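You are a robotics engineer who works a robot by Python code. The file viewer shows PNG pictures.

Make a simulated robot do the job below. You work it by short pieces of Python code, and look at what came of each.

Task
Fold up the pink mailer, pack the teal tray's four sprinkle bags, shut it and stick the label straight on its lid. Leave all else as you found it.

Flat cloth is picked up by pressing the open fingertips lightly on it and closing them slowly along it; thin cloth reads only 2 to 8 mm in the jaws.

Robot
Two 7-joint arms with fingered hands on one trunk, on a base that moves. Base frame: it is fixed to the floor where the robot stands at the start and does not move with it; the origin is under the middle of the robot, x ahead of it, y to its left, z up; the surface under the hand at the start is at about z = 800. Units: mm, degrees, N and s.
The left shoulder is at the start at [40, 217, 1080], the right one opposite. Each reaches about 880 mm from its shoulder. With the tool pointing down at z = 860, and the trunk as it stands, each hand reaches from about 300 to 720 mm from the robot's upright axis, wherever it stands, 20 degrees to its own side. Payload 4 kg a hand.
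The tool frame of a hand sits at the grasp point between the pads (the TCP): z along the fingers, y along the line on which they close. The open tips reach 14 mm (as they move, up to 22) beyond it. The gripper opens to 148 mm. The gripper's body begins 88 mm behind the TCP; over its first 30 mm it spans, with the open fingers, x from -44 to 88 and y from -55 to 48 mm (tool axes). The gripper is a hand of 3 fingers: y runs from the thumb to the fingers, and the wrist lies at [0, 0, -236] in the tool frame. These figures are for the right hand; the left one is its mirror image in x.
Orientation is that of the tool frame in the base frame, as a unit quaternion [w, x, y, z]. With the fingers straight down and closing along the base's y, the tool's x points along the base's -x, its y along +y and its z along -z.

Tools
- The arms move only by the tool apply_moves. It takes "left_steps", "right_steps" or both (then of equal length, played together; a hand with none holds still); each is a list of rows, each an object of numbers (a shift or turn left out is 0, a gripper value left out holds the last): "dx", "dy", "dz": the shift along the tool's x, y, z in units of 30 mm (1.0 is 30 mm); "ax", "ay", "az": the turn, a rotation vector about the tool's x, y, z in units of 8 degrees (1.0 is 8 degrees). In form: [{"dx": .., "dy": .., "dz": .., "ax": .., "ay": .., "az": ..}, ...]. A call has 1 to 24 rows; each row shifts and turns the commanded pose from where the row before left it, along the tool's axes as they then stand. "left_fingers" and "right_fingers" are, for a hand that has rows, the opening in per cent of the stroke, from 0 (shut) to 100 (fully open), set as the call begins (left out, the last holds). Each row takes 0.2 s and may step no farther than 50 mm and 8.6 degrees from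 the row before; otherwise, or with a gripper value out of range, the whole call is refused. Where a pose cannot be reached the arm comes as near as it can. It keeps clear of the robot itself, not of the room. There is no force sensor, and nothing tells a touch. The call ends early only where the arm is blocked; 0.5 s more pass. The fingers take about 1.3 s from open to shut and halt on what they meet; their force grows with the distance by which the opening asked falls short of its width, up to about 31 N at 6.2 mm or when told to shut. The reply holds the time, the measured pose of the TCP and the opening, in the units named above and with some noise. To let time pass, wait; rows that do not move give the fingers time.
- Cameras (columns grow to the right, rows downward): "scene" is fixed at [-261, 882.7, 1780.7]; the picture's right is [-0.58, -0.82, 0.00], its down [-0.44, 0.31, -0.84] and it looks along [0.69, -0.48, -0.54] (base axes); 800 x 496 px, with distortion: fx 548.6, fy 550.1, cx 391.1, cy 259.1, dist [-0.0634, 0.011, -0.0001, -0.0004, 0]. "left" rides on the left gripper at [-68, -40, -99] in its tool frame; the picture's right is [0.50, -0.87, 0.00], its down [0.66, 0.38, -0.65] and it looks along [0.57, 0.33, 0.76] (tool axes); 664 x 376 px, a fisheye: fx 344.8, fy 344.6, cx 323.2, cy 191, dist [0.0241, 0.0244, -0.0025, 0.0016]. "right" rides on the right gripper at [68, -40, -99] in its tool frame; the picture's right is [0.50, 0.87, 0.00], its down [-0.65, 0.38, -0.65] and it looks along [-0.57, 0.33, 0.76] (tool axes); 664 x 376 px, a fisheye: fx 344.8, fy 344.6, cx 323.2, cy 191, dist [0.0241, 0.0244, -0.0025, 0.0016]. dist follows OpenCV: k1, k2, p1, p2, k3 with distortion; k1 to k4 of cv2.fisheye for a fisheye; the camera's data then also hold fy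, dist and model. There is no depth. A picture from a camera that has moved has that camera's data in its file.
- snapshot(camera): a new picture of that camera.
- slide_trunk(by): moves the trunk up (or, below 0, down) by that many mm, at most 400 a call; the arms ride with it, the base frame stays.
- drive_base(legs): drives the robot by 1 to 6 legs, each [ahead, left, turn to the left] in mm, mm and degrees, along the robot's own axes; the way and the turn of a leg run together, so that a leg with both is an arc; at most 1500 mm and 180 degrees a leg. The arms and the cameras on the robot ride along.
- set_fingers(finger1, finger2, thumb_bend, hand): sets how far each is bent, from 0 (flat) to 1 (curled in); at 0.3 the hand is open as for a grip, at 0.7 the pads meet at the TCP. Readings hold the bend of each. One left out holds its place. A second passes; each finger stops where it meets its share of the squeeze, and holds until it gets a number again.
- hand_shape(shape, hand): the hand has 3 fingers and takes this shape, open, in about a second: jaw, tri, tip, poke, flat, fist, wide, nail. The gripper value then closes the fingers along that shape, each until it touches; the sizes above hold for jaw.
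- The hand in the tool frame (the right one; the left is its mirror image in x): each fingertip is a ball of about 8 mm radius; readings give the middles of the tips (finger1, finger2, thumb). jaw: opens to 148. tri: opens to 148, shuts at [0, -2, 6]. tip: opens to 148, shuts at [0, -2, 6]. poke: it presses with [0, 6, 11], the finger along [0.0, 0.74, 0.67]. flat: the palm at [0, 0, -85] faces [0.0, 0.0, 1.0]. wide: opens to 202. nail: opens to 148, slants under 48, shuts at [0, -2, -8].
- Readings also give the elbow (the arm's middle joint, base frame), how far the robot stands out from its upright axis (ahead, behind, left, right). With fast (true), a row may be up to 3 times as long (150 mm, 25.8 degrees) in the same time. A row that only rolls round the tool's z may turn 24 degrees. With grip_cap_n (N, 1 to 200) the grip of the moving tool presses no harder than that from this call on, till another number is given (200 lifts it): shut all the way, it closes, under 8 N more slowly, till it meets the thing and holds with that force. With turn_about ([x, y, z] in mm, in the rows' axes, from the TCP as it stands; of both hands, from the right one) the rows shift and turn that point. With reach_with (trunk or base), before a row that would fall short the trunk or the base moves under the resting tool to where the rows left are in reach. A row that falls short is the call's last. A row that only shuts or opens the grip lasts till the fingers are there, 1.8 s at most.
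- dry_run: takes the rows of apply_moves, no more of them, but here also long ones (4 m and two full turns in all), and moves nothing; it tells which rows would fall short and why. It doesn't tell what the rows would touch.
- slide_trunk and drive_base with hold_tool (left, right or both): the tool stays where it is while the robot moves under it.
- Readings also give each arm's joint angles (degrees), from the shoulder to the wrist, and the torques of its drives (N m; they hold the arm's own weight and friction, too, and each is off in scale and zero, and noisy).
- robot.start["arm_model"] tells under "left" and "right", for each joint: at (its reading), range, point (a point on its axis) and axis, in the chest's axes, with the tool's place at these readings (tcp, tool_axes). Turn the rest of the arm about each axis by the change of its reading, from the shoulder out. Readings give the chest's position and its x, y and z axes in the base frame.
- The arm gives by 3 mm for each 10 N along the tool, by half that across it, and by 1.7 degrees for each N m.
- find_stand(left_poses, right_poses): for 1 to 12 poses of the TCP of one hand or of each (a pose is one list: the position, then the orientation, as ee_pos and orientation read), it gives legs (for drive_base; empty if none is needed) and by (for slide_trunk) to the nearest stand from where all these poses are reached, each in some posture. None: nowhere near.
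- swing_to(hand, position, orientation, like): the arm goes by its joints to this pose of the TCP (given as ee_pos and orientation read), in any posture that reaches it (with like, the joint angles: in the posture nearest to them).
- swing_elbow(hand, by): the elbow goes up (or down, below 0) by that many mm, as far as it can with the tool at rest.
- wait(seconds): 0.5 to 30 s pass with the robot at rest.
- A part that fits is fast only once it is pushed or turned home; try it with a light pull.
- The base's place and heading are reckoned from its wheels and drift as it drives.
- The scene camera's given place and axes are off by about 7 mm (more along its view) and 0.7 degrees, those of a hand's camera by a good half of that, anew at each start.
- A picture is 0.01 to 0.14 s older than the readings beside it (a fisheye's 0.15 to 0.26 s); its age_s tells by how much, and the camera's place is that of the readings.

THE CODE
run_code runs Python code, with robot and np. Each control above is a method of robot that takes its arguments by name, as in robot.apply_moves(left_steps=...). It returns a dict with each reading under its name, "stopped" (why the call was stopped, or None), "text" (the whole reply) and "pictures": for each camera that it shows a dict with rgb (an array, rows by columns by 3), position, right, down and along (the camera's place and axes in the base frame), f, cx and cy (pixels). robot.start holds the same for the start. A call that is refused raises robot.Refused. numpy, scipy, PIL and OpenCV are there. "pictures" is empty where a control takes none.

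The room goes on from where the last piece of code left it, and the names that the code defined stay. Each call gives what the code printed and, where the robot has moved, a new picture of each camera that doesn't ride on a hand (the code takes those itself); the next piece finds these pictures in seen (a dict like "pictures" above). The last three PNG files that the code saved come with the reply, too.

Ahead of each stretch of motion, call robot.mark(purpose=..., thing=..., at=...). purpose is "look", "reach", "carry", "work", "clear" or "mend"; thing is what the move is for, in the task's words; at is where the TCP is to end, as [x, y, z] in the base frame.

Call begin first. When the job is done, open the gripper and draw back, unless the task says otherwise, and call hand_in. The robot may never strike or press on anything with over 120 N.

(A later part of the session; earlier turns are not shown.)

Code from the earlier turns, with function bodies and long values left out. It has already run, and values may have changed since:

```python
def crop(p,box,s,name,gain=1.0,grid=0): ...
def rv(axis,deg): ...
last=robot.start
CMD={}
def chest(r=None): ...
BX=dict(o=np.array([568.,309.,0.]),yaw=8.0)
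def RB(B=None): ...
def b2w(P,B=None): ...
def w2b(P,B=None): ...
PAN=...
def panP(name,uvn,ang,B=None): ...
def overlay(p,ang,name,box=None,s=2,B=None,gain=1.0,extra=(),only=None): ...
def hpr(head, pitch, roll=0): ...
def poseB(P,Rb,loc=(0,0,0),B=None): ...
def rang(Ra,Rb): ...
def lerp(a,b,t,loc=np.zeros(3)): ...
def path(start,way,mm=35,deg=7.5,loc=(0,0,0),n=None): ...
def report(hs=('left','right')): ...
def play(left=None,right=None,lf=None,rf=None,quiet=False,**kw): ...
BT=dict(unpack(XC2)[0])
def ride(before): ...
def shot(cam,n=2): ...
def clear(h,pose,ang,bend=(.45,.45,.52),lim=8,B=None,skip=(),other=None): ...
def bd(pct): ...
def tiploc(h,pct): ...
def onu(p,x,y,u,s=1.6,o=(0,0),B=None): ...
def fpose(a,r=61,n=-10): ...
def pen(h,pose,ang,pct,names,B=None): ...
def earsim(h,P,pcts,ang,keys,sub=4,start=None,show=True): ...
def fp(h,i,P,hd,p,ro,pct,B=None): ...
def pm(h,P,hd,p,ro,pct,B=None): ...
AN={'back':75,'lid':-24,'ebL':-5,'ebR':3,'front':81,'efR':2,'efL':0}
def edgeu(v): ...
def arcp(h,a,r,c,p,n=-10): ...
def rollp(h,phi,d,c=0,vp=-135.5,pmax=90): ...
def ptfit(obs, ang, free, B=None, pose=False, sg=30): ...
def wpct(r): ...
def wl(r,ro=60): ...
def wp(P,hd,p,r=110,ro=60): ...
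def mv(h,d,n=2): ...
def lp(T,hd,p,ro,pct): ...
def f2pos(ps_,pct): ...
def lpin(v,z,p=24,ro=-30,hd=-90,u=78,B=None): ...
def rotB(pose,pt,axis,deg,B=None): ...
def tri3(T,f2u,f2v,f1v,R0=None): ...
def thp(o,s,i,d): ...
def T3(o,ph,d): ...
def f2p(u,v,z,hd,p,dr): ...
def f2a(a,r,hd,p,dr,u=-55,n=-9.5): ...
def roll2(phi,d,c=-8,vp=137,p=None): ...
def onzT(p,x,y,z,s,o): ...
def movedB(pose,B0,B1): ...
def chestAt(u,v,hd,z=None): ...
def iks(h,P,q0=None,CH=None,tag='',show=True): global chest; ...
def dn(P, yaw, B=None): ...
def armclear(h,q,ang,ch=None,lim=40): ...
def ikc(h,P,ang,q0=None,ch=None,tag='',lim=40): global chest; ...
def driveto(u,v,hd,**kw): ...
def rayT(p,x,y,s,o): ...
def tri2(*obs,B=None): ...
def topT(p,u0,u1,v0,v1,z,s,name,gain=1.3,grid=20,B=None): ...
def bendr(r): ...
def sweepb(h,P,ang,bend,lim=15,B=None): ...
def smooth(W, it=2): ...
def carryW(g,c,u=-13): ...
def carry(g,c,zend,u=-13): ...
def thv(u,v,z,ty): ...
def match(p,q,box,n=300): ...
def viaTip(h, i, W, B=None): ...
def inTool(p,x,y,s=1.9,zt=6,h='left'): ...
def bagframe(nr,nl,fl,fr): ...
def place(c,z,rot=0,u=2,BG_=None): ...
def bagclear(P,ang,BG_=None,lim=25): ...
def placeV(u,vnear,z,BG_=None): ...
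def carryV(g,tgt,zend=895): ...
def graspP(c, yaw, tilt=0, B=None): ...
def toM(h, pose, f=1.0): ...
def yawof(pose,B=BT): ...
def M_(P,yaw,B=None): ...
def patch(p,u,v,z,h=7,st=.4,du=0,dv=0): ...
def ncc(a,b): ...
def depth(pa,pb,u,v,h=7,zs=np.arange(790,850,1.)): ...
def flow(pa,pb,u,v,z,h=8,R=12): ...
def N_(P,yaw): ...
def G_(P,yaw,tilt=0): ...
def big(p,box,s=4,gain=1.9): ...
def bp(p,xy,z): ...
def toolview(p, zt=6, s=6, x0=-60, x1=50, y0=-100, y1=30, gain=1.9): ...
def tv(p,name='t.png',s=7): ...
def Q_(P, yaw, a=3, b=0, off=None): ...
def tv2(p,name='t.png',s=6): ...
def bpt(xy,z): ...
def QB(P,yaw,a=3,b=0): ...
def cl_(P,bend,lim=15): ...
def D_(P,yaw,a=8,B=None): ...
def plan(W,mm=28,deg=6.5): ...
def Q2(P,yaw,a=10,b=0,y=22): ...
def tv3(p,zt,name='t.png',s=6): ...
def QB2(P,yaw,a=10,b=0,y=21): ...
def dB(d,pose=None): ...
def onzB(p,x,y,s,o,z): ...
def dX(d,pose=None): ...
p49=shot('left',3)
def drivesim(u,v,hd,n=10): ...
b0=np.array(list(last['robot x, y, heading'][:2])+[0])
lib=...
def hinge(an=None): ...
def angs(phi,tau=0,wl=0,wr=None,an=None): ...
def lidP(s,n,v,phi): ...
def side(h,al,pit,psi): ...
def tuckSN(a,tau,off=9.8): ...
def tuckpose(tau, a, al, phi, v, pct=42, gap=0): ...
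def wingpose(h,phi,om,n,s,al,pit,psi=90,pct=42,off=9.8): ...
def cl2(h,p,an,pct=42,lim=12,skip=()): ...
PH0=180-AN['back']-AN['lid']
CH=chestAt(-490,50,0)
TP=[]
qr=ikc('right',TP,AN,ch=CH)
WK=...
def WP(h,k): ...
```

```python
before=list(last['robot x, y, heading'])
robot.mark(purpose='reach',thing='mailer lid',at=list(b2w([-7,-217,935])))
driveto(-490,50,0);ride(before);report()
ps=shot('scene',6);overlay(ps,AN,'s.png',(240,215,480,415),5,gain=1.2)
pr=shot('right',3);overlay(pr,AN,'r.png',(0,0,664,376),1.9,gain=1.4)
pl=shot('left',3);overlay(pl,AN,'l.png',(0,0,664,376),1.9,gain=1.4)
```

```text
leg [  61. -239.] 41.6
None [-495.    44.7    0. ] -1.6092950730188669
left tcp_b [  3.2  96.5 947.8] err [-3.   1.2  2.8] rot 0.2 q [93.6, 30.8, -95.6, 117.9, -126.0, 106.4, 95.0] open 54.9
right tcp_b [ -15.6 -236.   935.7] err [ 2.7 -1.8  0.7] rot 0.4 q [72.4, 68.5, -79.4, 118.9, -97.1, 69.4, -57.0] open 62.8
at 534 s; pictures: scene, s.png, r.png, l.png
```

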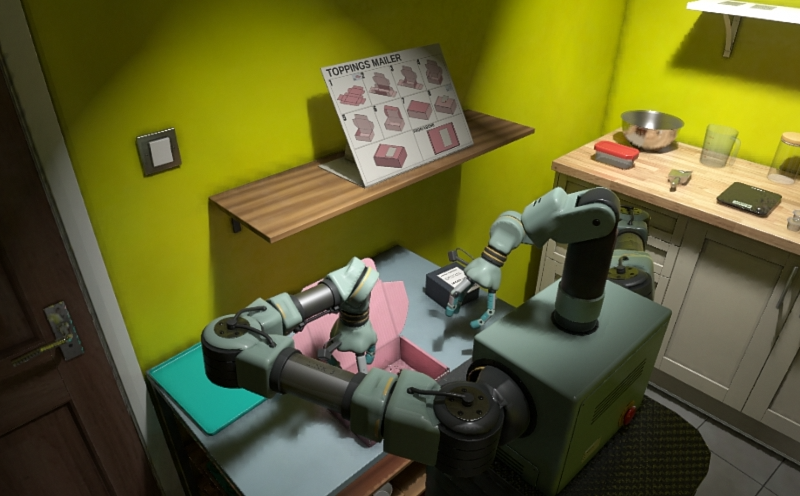

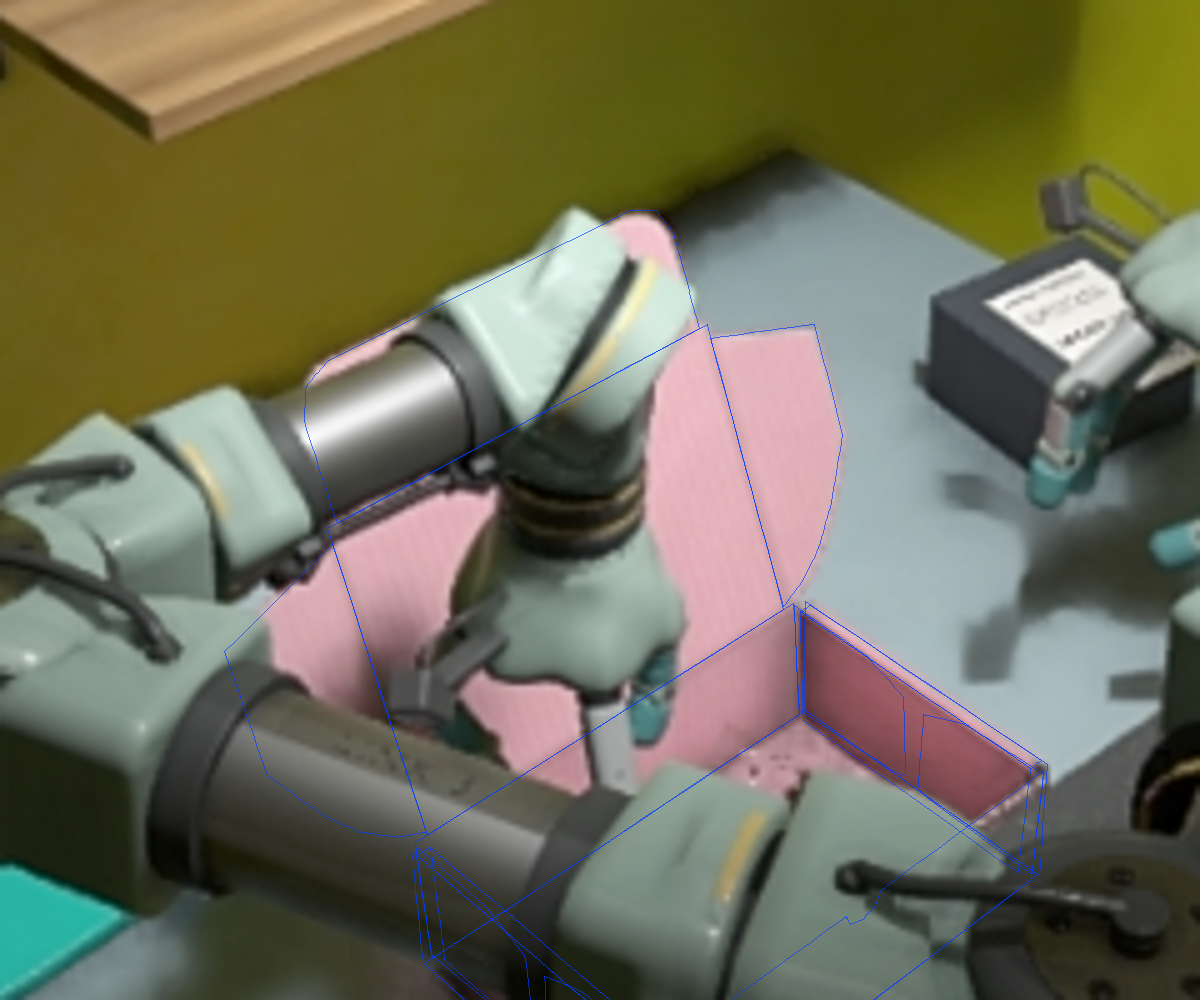

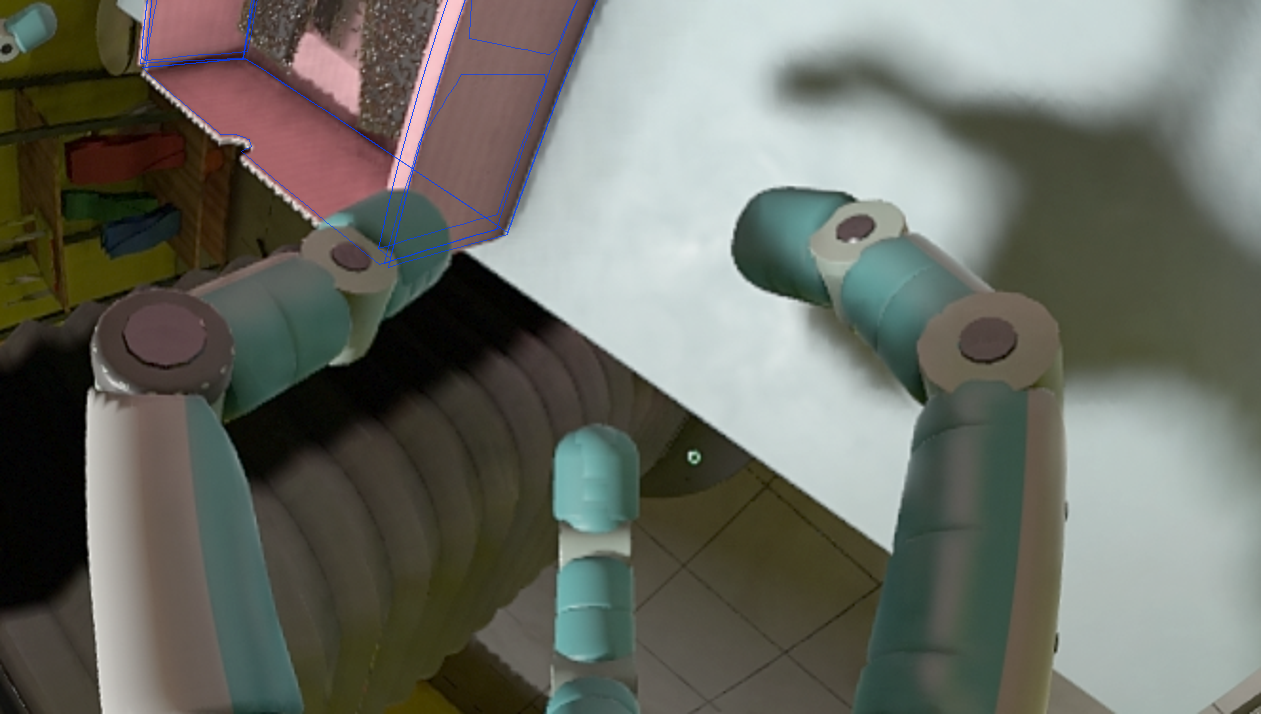

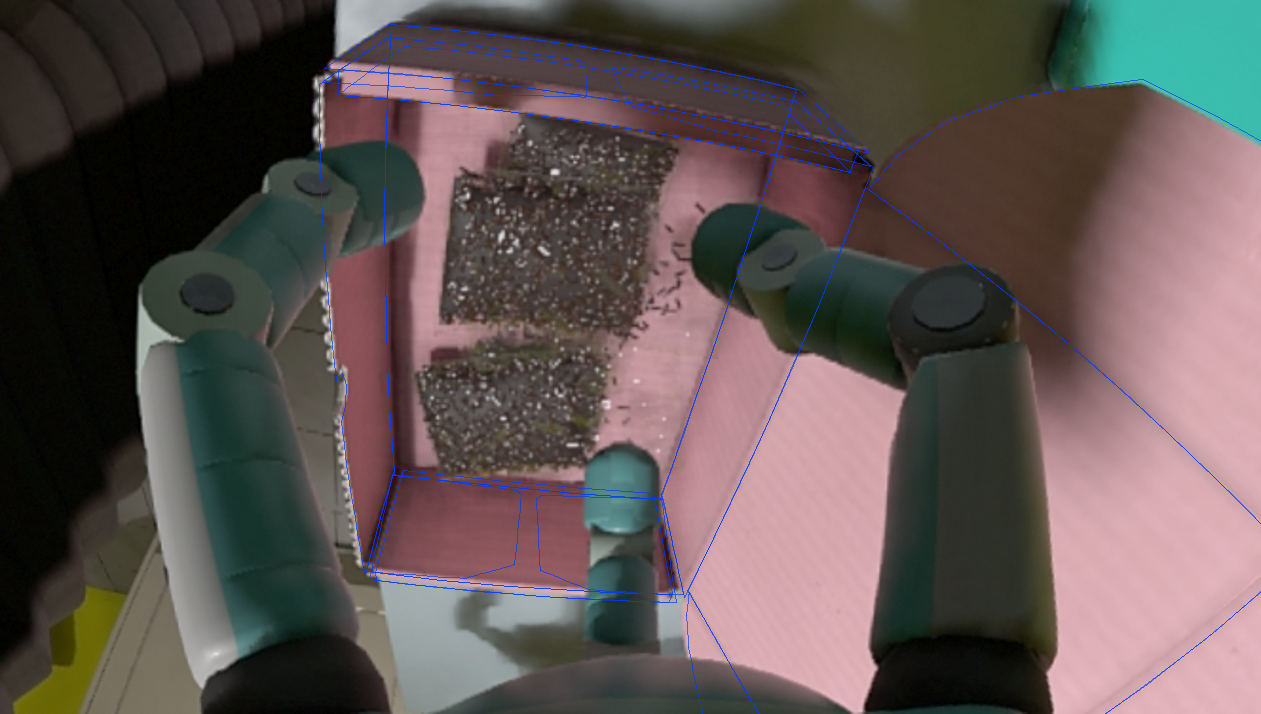

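```python
a=crop(pl,(195,160,365,290),6,None,2.0,20);b=crop(p49,(270,130,440,260),6,None,2.0,20)
a.save('a.png');b.save('b.png')
topT(pl,-100,100,-135,135,830,4,'t.png',gain=1.9,B=BX);print(w2b(pl['position']),w2b(p49['position']))
```

```text
[ -18.5  172.4 1054.7] [  30.4  109.3 1056. ]
at 534 s; pictures: a.png, b.png, t.png
```

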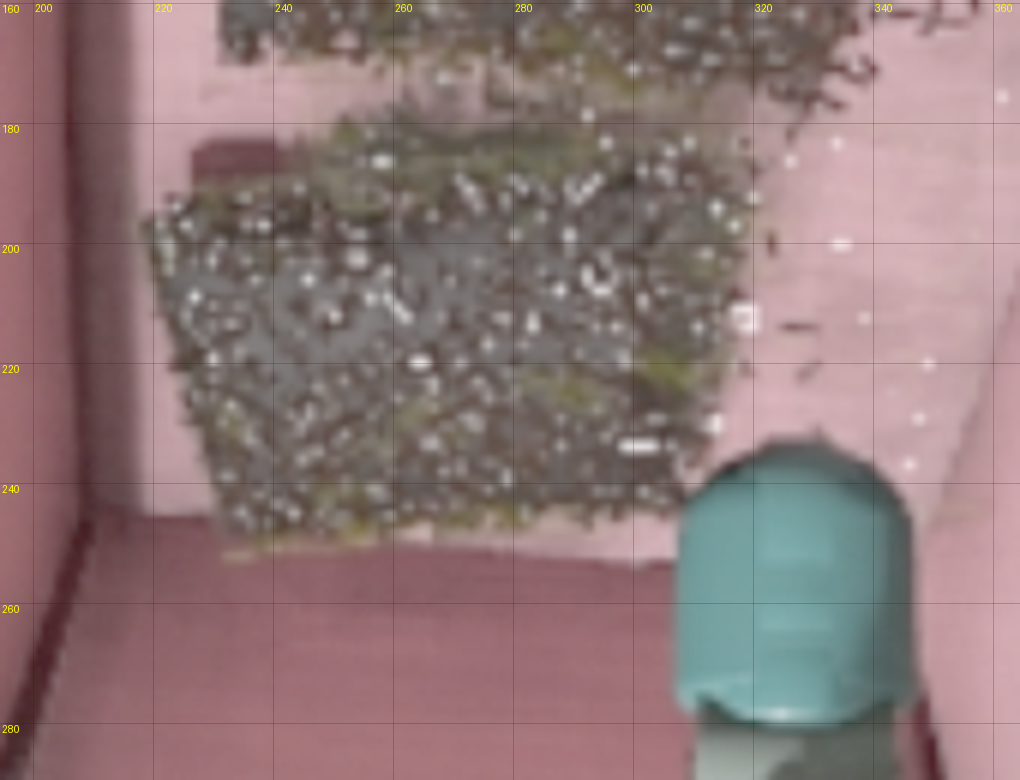

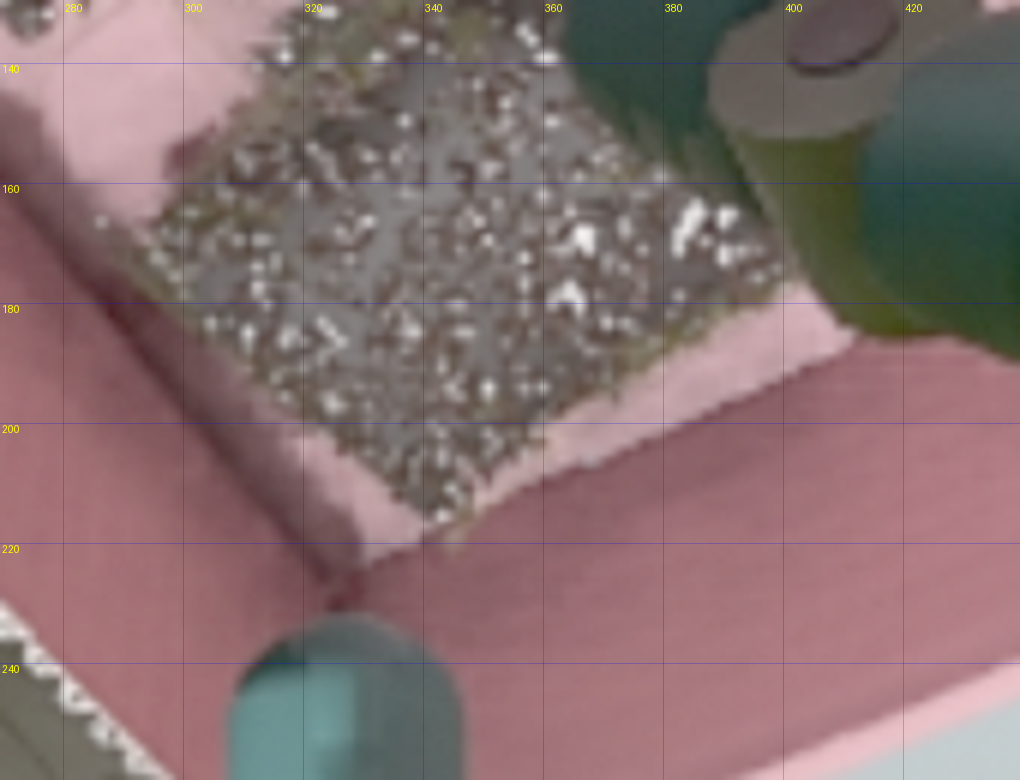

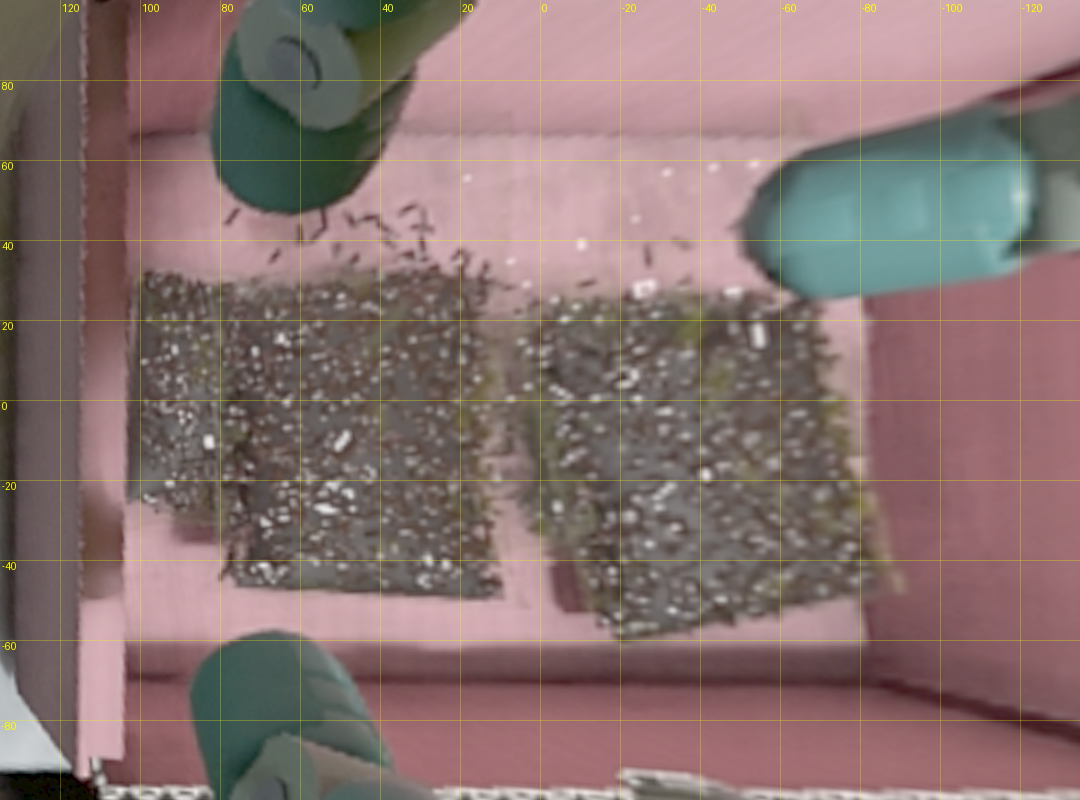

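```python
def shiftB(p,d): return (p[0]+RB()@np.array(d,float),p[1])
t0,psi,s=tuckpose(0,42,0,PH0,-91,gap=5);print(psi,s)
tpre=shiftB(t0,[0,-110,0]);tnear=shiftB(t0,[0,-45,0])
gr=CMD['right'];gl=CMD['left']
WR=[gr,(b2w([70,-240,985]),lerp(gr,t0,.6)[1]),shiftB(tpre,[-8,-10,0]),shiftB(t0,[0,-80,0]),tnear]
PR=path(gr,smooth(WR)[1:],mm=30,deg=7.5)
l0=WP('left',WK[0]);lpre=shiftB(l0,[14,6,0])
WL=[gl,(b2w([0,175,965]),lerp(gl,l0,.2)[1]),(b2w([50,245,985]),lerp(gl,l0,.6)[1]),shiftB(l0,[-20,62,0]),shiftB(l0,[22,45,0]),lpre]
PL=path(gl,smooth(WL)[1:],mm=30,deg=7.5);print(len(PR),len(PL),rang(gl[1],l0[1]),rang(gr[1],t0[1]))
n=max(len(PR),len(PL));PR=path(gr,smooth(WR)[1:],n=n,mm=30);PL=path(gl,smooth(WL)[1:],n=n,mm=30)
for h,P in (('left',PL),('right',PR)):
    ikc(h,P,AN);print(sweepb(h,P,AN,bd(42),lim=20))
```

```text
73.72102951816709 137.12708318834729
10 20 128.40538772645846 56.601354646337384
 left 20 worst 0.0 marg 4 q4 66..140 [  45.   46.  -44.   71.  -54.   65. -105.] elb [-174.  451. 1018.] {}
{'f21~wL': (10, 19), 'f22~wL': (10, 19)}
 right 20 worst 0.0 marg 29 q4 48..115 [  59.   34.  -56.   55.  -56.   92. -103.] elb [-120. -415. 1041.] {}
{'f2T~wR': (6, 18), 'f22~wR': (7, 18), 'f21~wR': (14, 19), 'f2T~lid': (18, 19)}
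at 534 s; pictures: none, as the robot has not moved
```

```python
tnear=shiftB(t0,[0,-72,0])
WR=[gr,(b2w([70,-240,985]),lerp(gr,t0,.6)[1]),shiftB(tpre,[-8,-10,0]),tnear]
PR=path(gr,smooth(WR)[1:],n=n,mm=30)
robot.mark(purpose='reach',thing='mailer lid',at=list(tnear[0]))
play(left=PL,right=PR,lf=42,rf=42);print(last['left_elbow'],last['right_elbow'])
ps=shot('scene',6);overlay(ps,AN,'s.png',(240,215,480,415),5,gain=1.2)
pr=shot('right',3);overlay(pr,AN,'r.png',(0,0,664,376),1.9,gain=1.4)
pl=shot('left',3);overlay(pl,AN,'l.png',(0,0,664,376),1.9,gain=1.4)
```

```text
left tcp_b [178.9 186.6 981. ] err [-2.8  2.   2.9] rot 0.2 q [52.7, 51.5, -61.6, 74.1, -35.9, 58.4, -112.2] open 62.6
right tcp_b [ 159.1 -170.7 1015.9] err [ 2.9 -1.7 -0.2] rot 0.6 q [62.5, 36.9, -63.3, 52.4, -50.8, 95.6, -108.7] open 62.8
[258.0, 800.6, 1054.7] [440.0, -87.1, 1063.0]
at 540 s; pictures: scene, s.png, r.png, l.png
```

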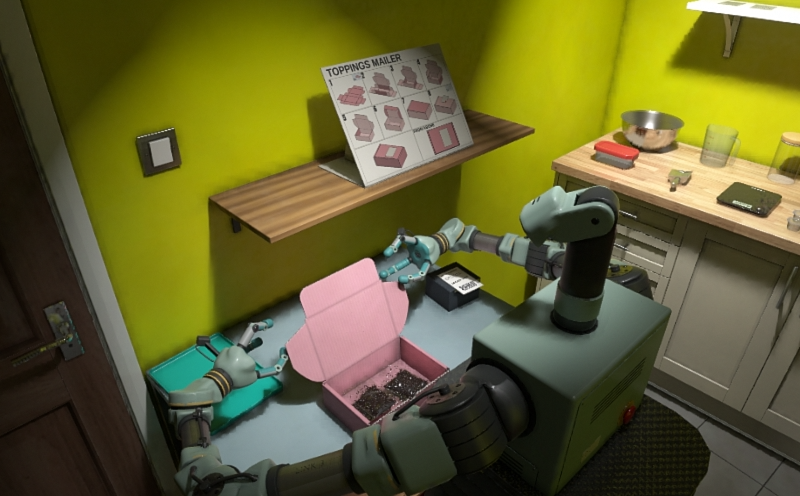

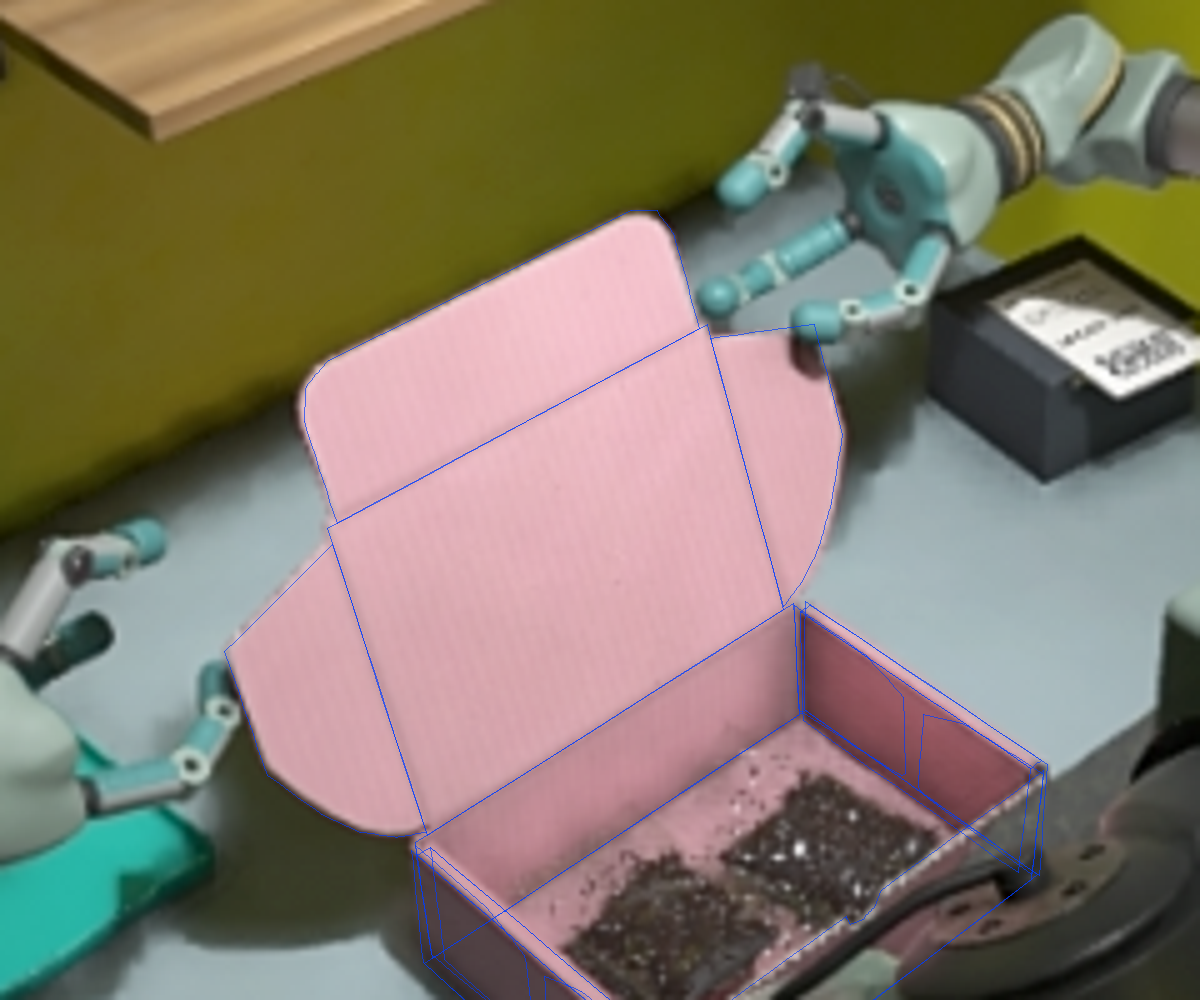

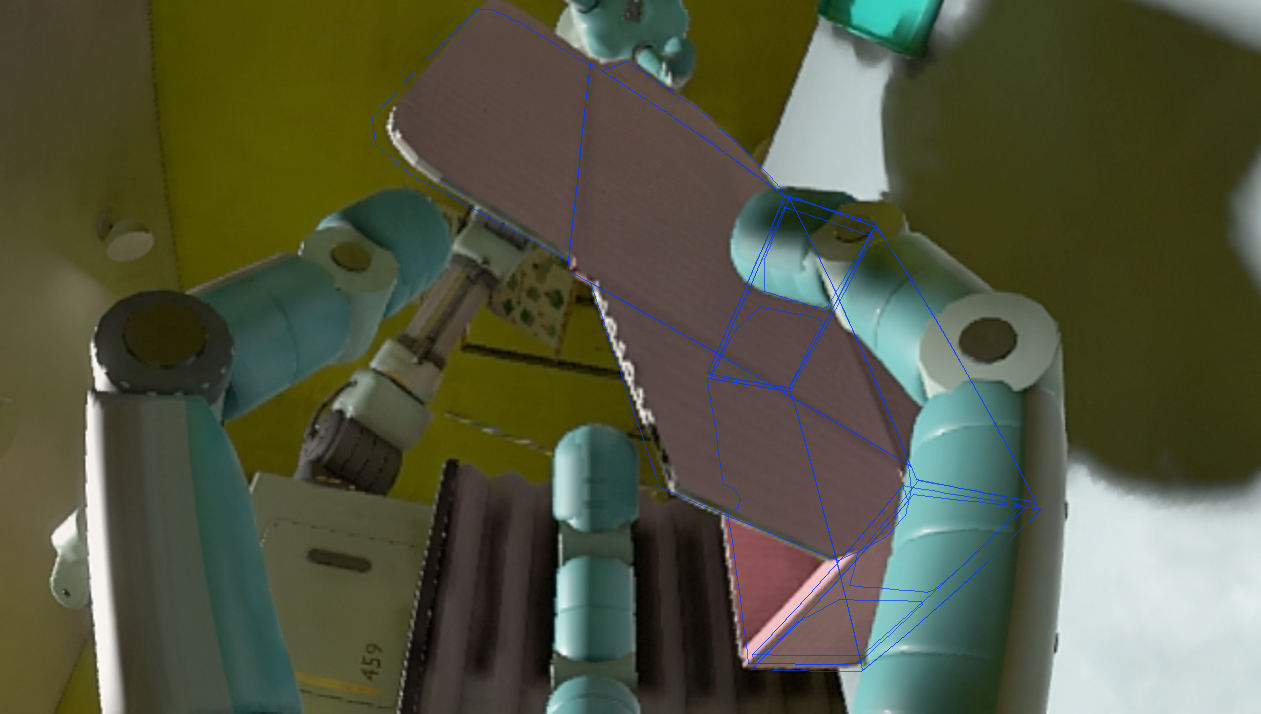

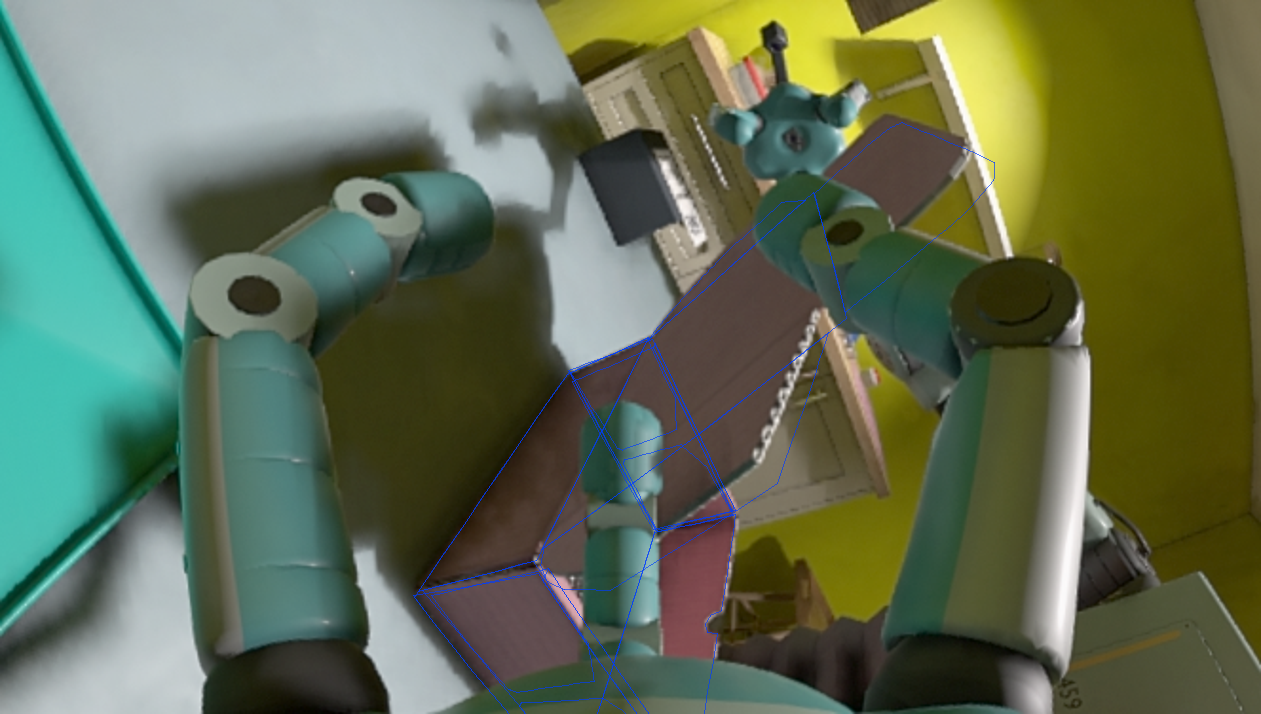

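```python
ps=shot('scene',3);pl=shot('left',3);pr=shot('right',3)
overlay(ps,AN,'os.png',(200,150,520,415),4)
overlay(pl,AN,'ol.png',(0,0,664,376),2)
overlay(pr,AN,'or.png',(0,0,664,376),2)
print(last['text'])
for k,v in PAN.items():print(k,v)
```

```text
time_s: 540.1
left_ee_pos: [646.7, 564.9, 981.0]
left_orientation: [0.165, -0.181, 0.714, -0.656]
left_opening: 62.6
left_shape: jaw
left_bend: [0.54, 0.53, 0.53]
left_fingertips: [[-33.1, 19.7, 6.2], [33.7, 18.5, 5.4], [0.5, -38.8, 6.4]]
left_joint angles: [52.7, 51.5, -61.6, 74.1, -35.9, 58.4, -112.2]
left_joint torques: [15.49, 5.74, 6.43, 1.29, 0.57, 0.24, 0.02]
left_elbow: [258.0, 800.6, 1054.7]
right_ee_pos: [680.2, 208.6, 1015.9]
right_orientation: [-0.688, 0.707, -0.052, -0.153]
right_opening: 62.8
right_shape: jaw
right_bend: [0.53, 0.53, 0.53]
right_fingertips: [[33.9, 19.5, 5.8], [-34.2, 19.5, 5.9], [0.3, -38.9, 6.4]]
right_joint angles: [62.5, 36.9, -63.3, 52.4, -50.8, 95.6, -108.7]
right_joint torques: [21.56, 3.3, 5.23, 2.19, 1.22, 0.68, 0.05]
right_elbow: [440.0, -87.1, 1063.0]
left joints allow a turn about the tool's z of: [70.0, -330.0]
right joints allow a turn about the tool's z of: [310.0, -60.0]
trunk travel left (down, up): [-360.0, 145.0]
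robot x, y, heading: [71.2, 283.4, 7.1]
stands out: [702.0, 276.0, 561.0, 488.0]
chest position: [78.4, 286.5, 1192.1]
chest axes: [[0.9926, 0.1214, -0.0048], [-0.1214, 0.9926, -0.0003], [0.0047, 0.0009, 1.0]]
floor (None, None, None, [(-80, -124.5), (-80, 124.5), (80, 124.5), (80, -124.5)])
front ('floor', (-80, 0), (0, 1), [(-80, -120), (-153.5, -120), (-153.5, -11), (-146, -8), (-143, 0), (-146, 8), (-153.5, 11), (-153.5, 120), (-80, 120)])
back ('floor', (80, 0), (0, -1), [(80, -120), (152.5, -120), (152.5, 120), (80, 120)])
lid ('back', (152.5, 0), (0, -1), [(152.5, -113), (308.5, -113), (308.5, 113), (152.5, 113)])
tuck ('lid', (308.5, 0), (0, -1), [(308.5, -108), (358, -108), (372, -102), (378, -88), (378, 88), (372, 102), (358, 108), (308.5, 108)])
efL ('front', (0, 120), (1, 0), [(-83, 120), (-83, 193), (-86, 196), (-135, 196), (-147, 171), (-151, 120)])
ebL ('back', (0, 120), (1, 0), [(83, 120), (83, 193), (86, 196), (135, 196), (147, 171), (151, 120)])
wL ('lid', (0, 113), (1, 0), [(154, 113), (160, 128), (172, 144), (190, 159), (220, 177), (281, 177), (301, 113)])
oL ('floor', (0, 124.5), (1, 0), [(-81, 124.5), (-81, 197.5), (81, 197.5), (81, 124.5)])
sL ('oL', (0, 197.5), (1, 0), [(-77, 197.5), (-77, 205), (77, 205), (77, 197.5)])
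iL ('sL', (0, 205), (1, 0), [(-77, 205), (-74, 276), (74, 276), (77, 205)])
efR ('front', (0, -120), (-1, 0), [(-83, -120), (-83, -193), (-86, -196), (-135, -196), (-147, -171), (-151, -120)])
ebR ('back', (0, -120), (-1, 0), [(83, -120), (83, -193), (86, -196), (135, -196), (147, -171), (151, -120)])
wR ('lid', (0, -113), (-1, 0), [(154, -113), (160, -128), (172, -144), (190, -159), (220, -177), (281, -177), (301, -113)])
oR ('floor', (0, -124.5), (-1, 0), [(-81, -124.5), (-81, -197.5), (81, -197.5), (81, -124.5)])
sR ('oR', (0, -197.5), (-1, 0), [(-77, -197.5), (-77, -205), (77, -205), (77, -197.5)])
iR ('sR', (0, -205), (-1, 0), [(-77, -205), (-74, -276), (74, -276), (77, -205)])
at 540 s; pictures: os.png, ol.png, or.png
```

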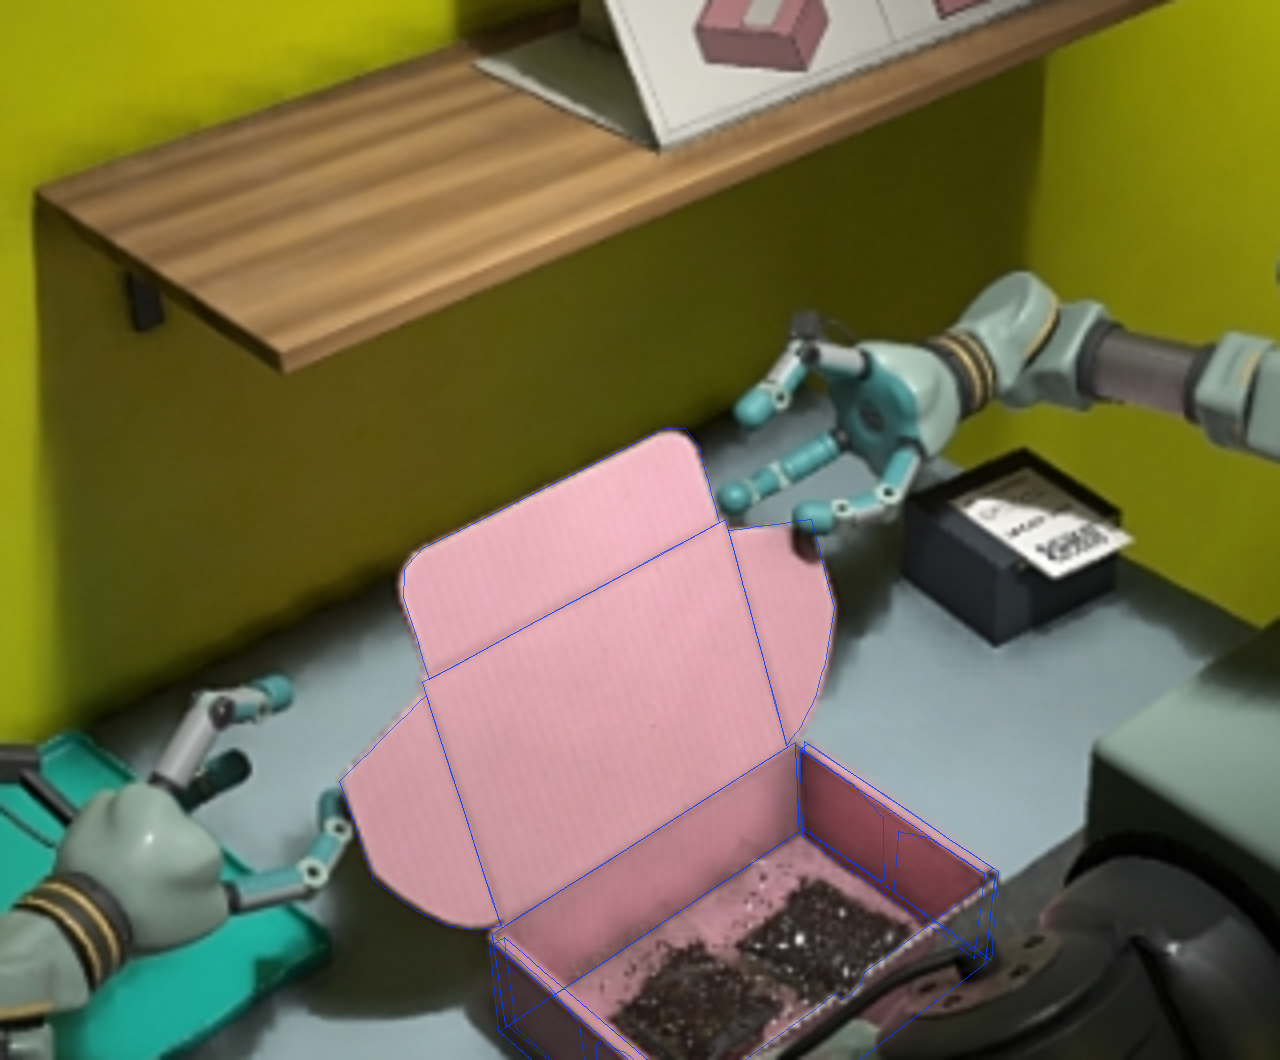

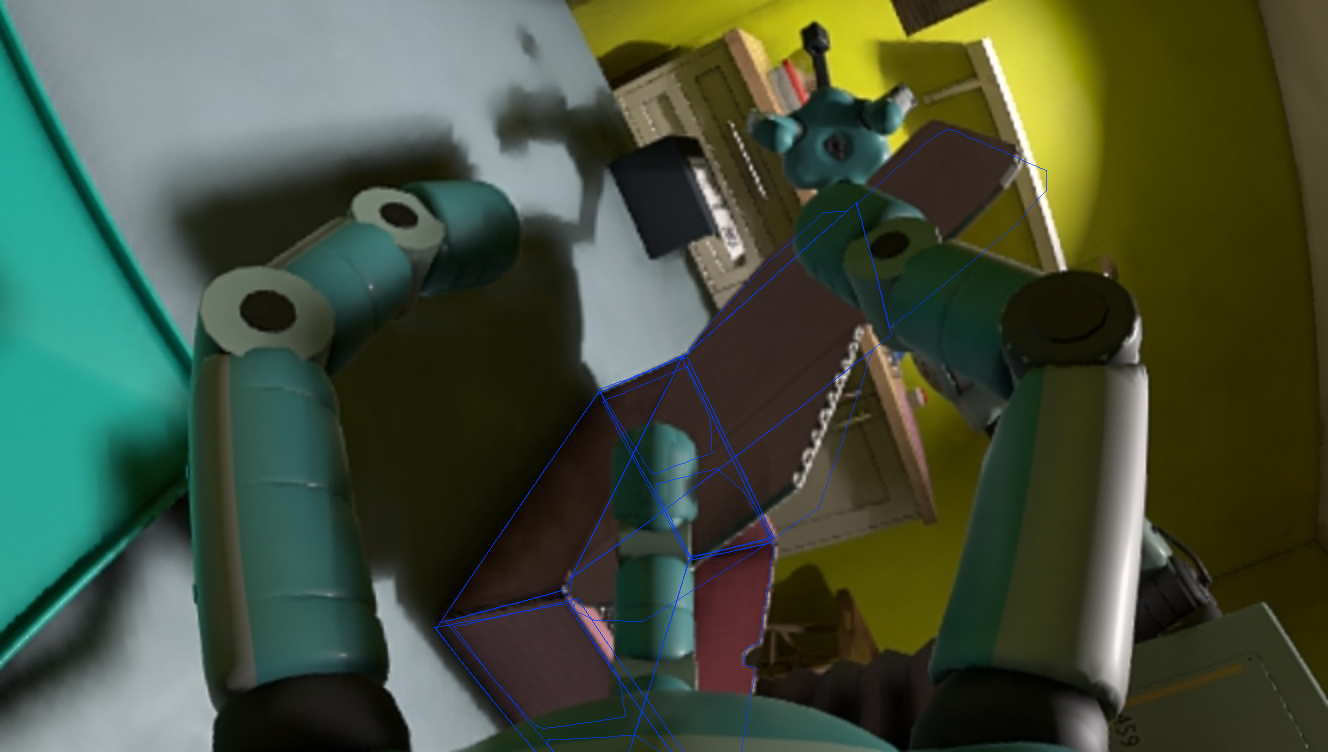

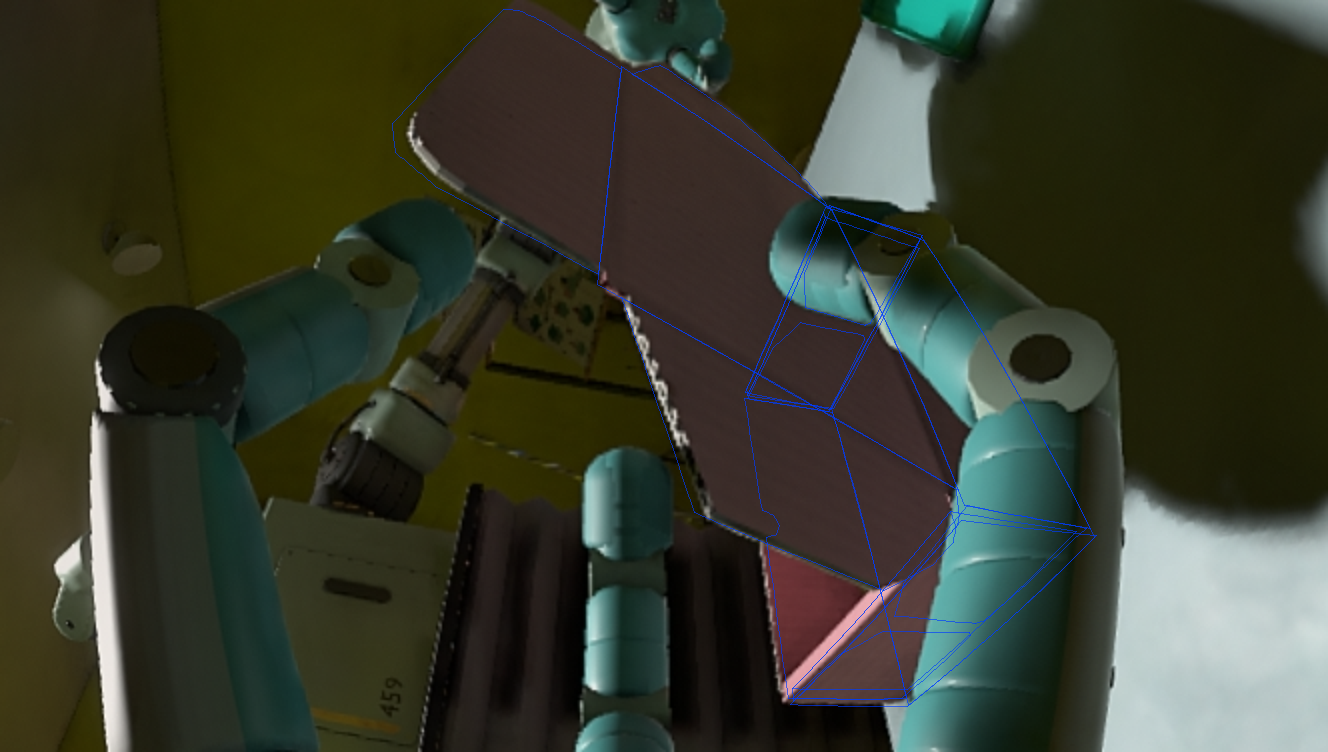

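```python
obs=[(pl,'wL',(220,177),(799,487),2,(0,0)),(pl,'wL',(281,177),(863,327),2,(0,0)),(pl,'tuck',(378,88),(1019,158),2,(0,0)),(pl,'tuck',(378,-88),(938,120),2,(0,0)),
(pr,'wR',(281,-177),(708,516),2,(0,0)),(pr,'wR',(220,-177),(880,589),2,(0,0)),(pr,'tuck',(378,-88),(413,116),2,(0,0)),(pr,'lid',(308.5,-113),(602,278),2,(0,0)),
(pl,'front',(-153.5,120),(774,541),2,(0,0)),(pl,'back',(152.5,120),(566,590),2,(0,0)),(pl,'floor',(80,124.5),(440,626),2,(0,0)),(pl,'floor',(80,-124.5),(601,391),2,(0,0)),
(pr,'front',(-153.5,-120),(786,694),2,(0,0))]
B2,A2=ptfit(obs,AN,['lid','wL','wR','tuck'],pose=True)
B3,A3=ptfit(obs,AN,['lid'],pose=True)
overlay(pl,A2,'ol.png',(200,0,664,376),3,B=B2,gain=1.5)
overlay(pr,A2,'or.png',(150,0,600,376),3,B=B2,gain=1.5)
```

```text
[ 10.4 -28.9   6. ] {'lid': -15.3, 'wL': 147.2, 'wR': 10.8, 'tuck': -1.8} [[-14.5, -19.6], [7.7, 22.1], [11.4, 7.9], [0.0, -9.0], [-6.9, 5.1], [17.0, 12.7], [-17.8, -16.3], [1.0, -12.2], [-16.6, 110.0], [9.1, -13.7], [10.1, -11.2], [-4.0, -18.6], [15.0, 26.6]]
[ 19.7 -29.6   2.5] {'lid': -14.1} [[-73.1, 26.8], [-21.7, 52.9], [5.9, -7.4], [0.9, -8.4], [10.0, 15.0], [38.4, 18.5], [-30.0, -6.2], [-2.5, -1.2], [-22.8, 105.3], [1.3, -33.4], [2.6, -28.6], [-3.3, -21.3], [15.1, 22.4]]
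at 540 s; pictures: ol.png, or.png
```

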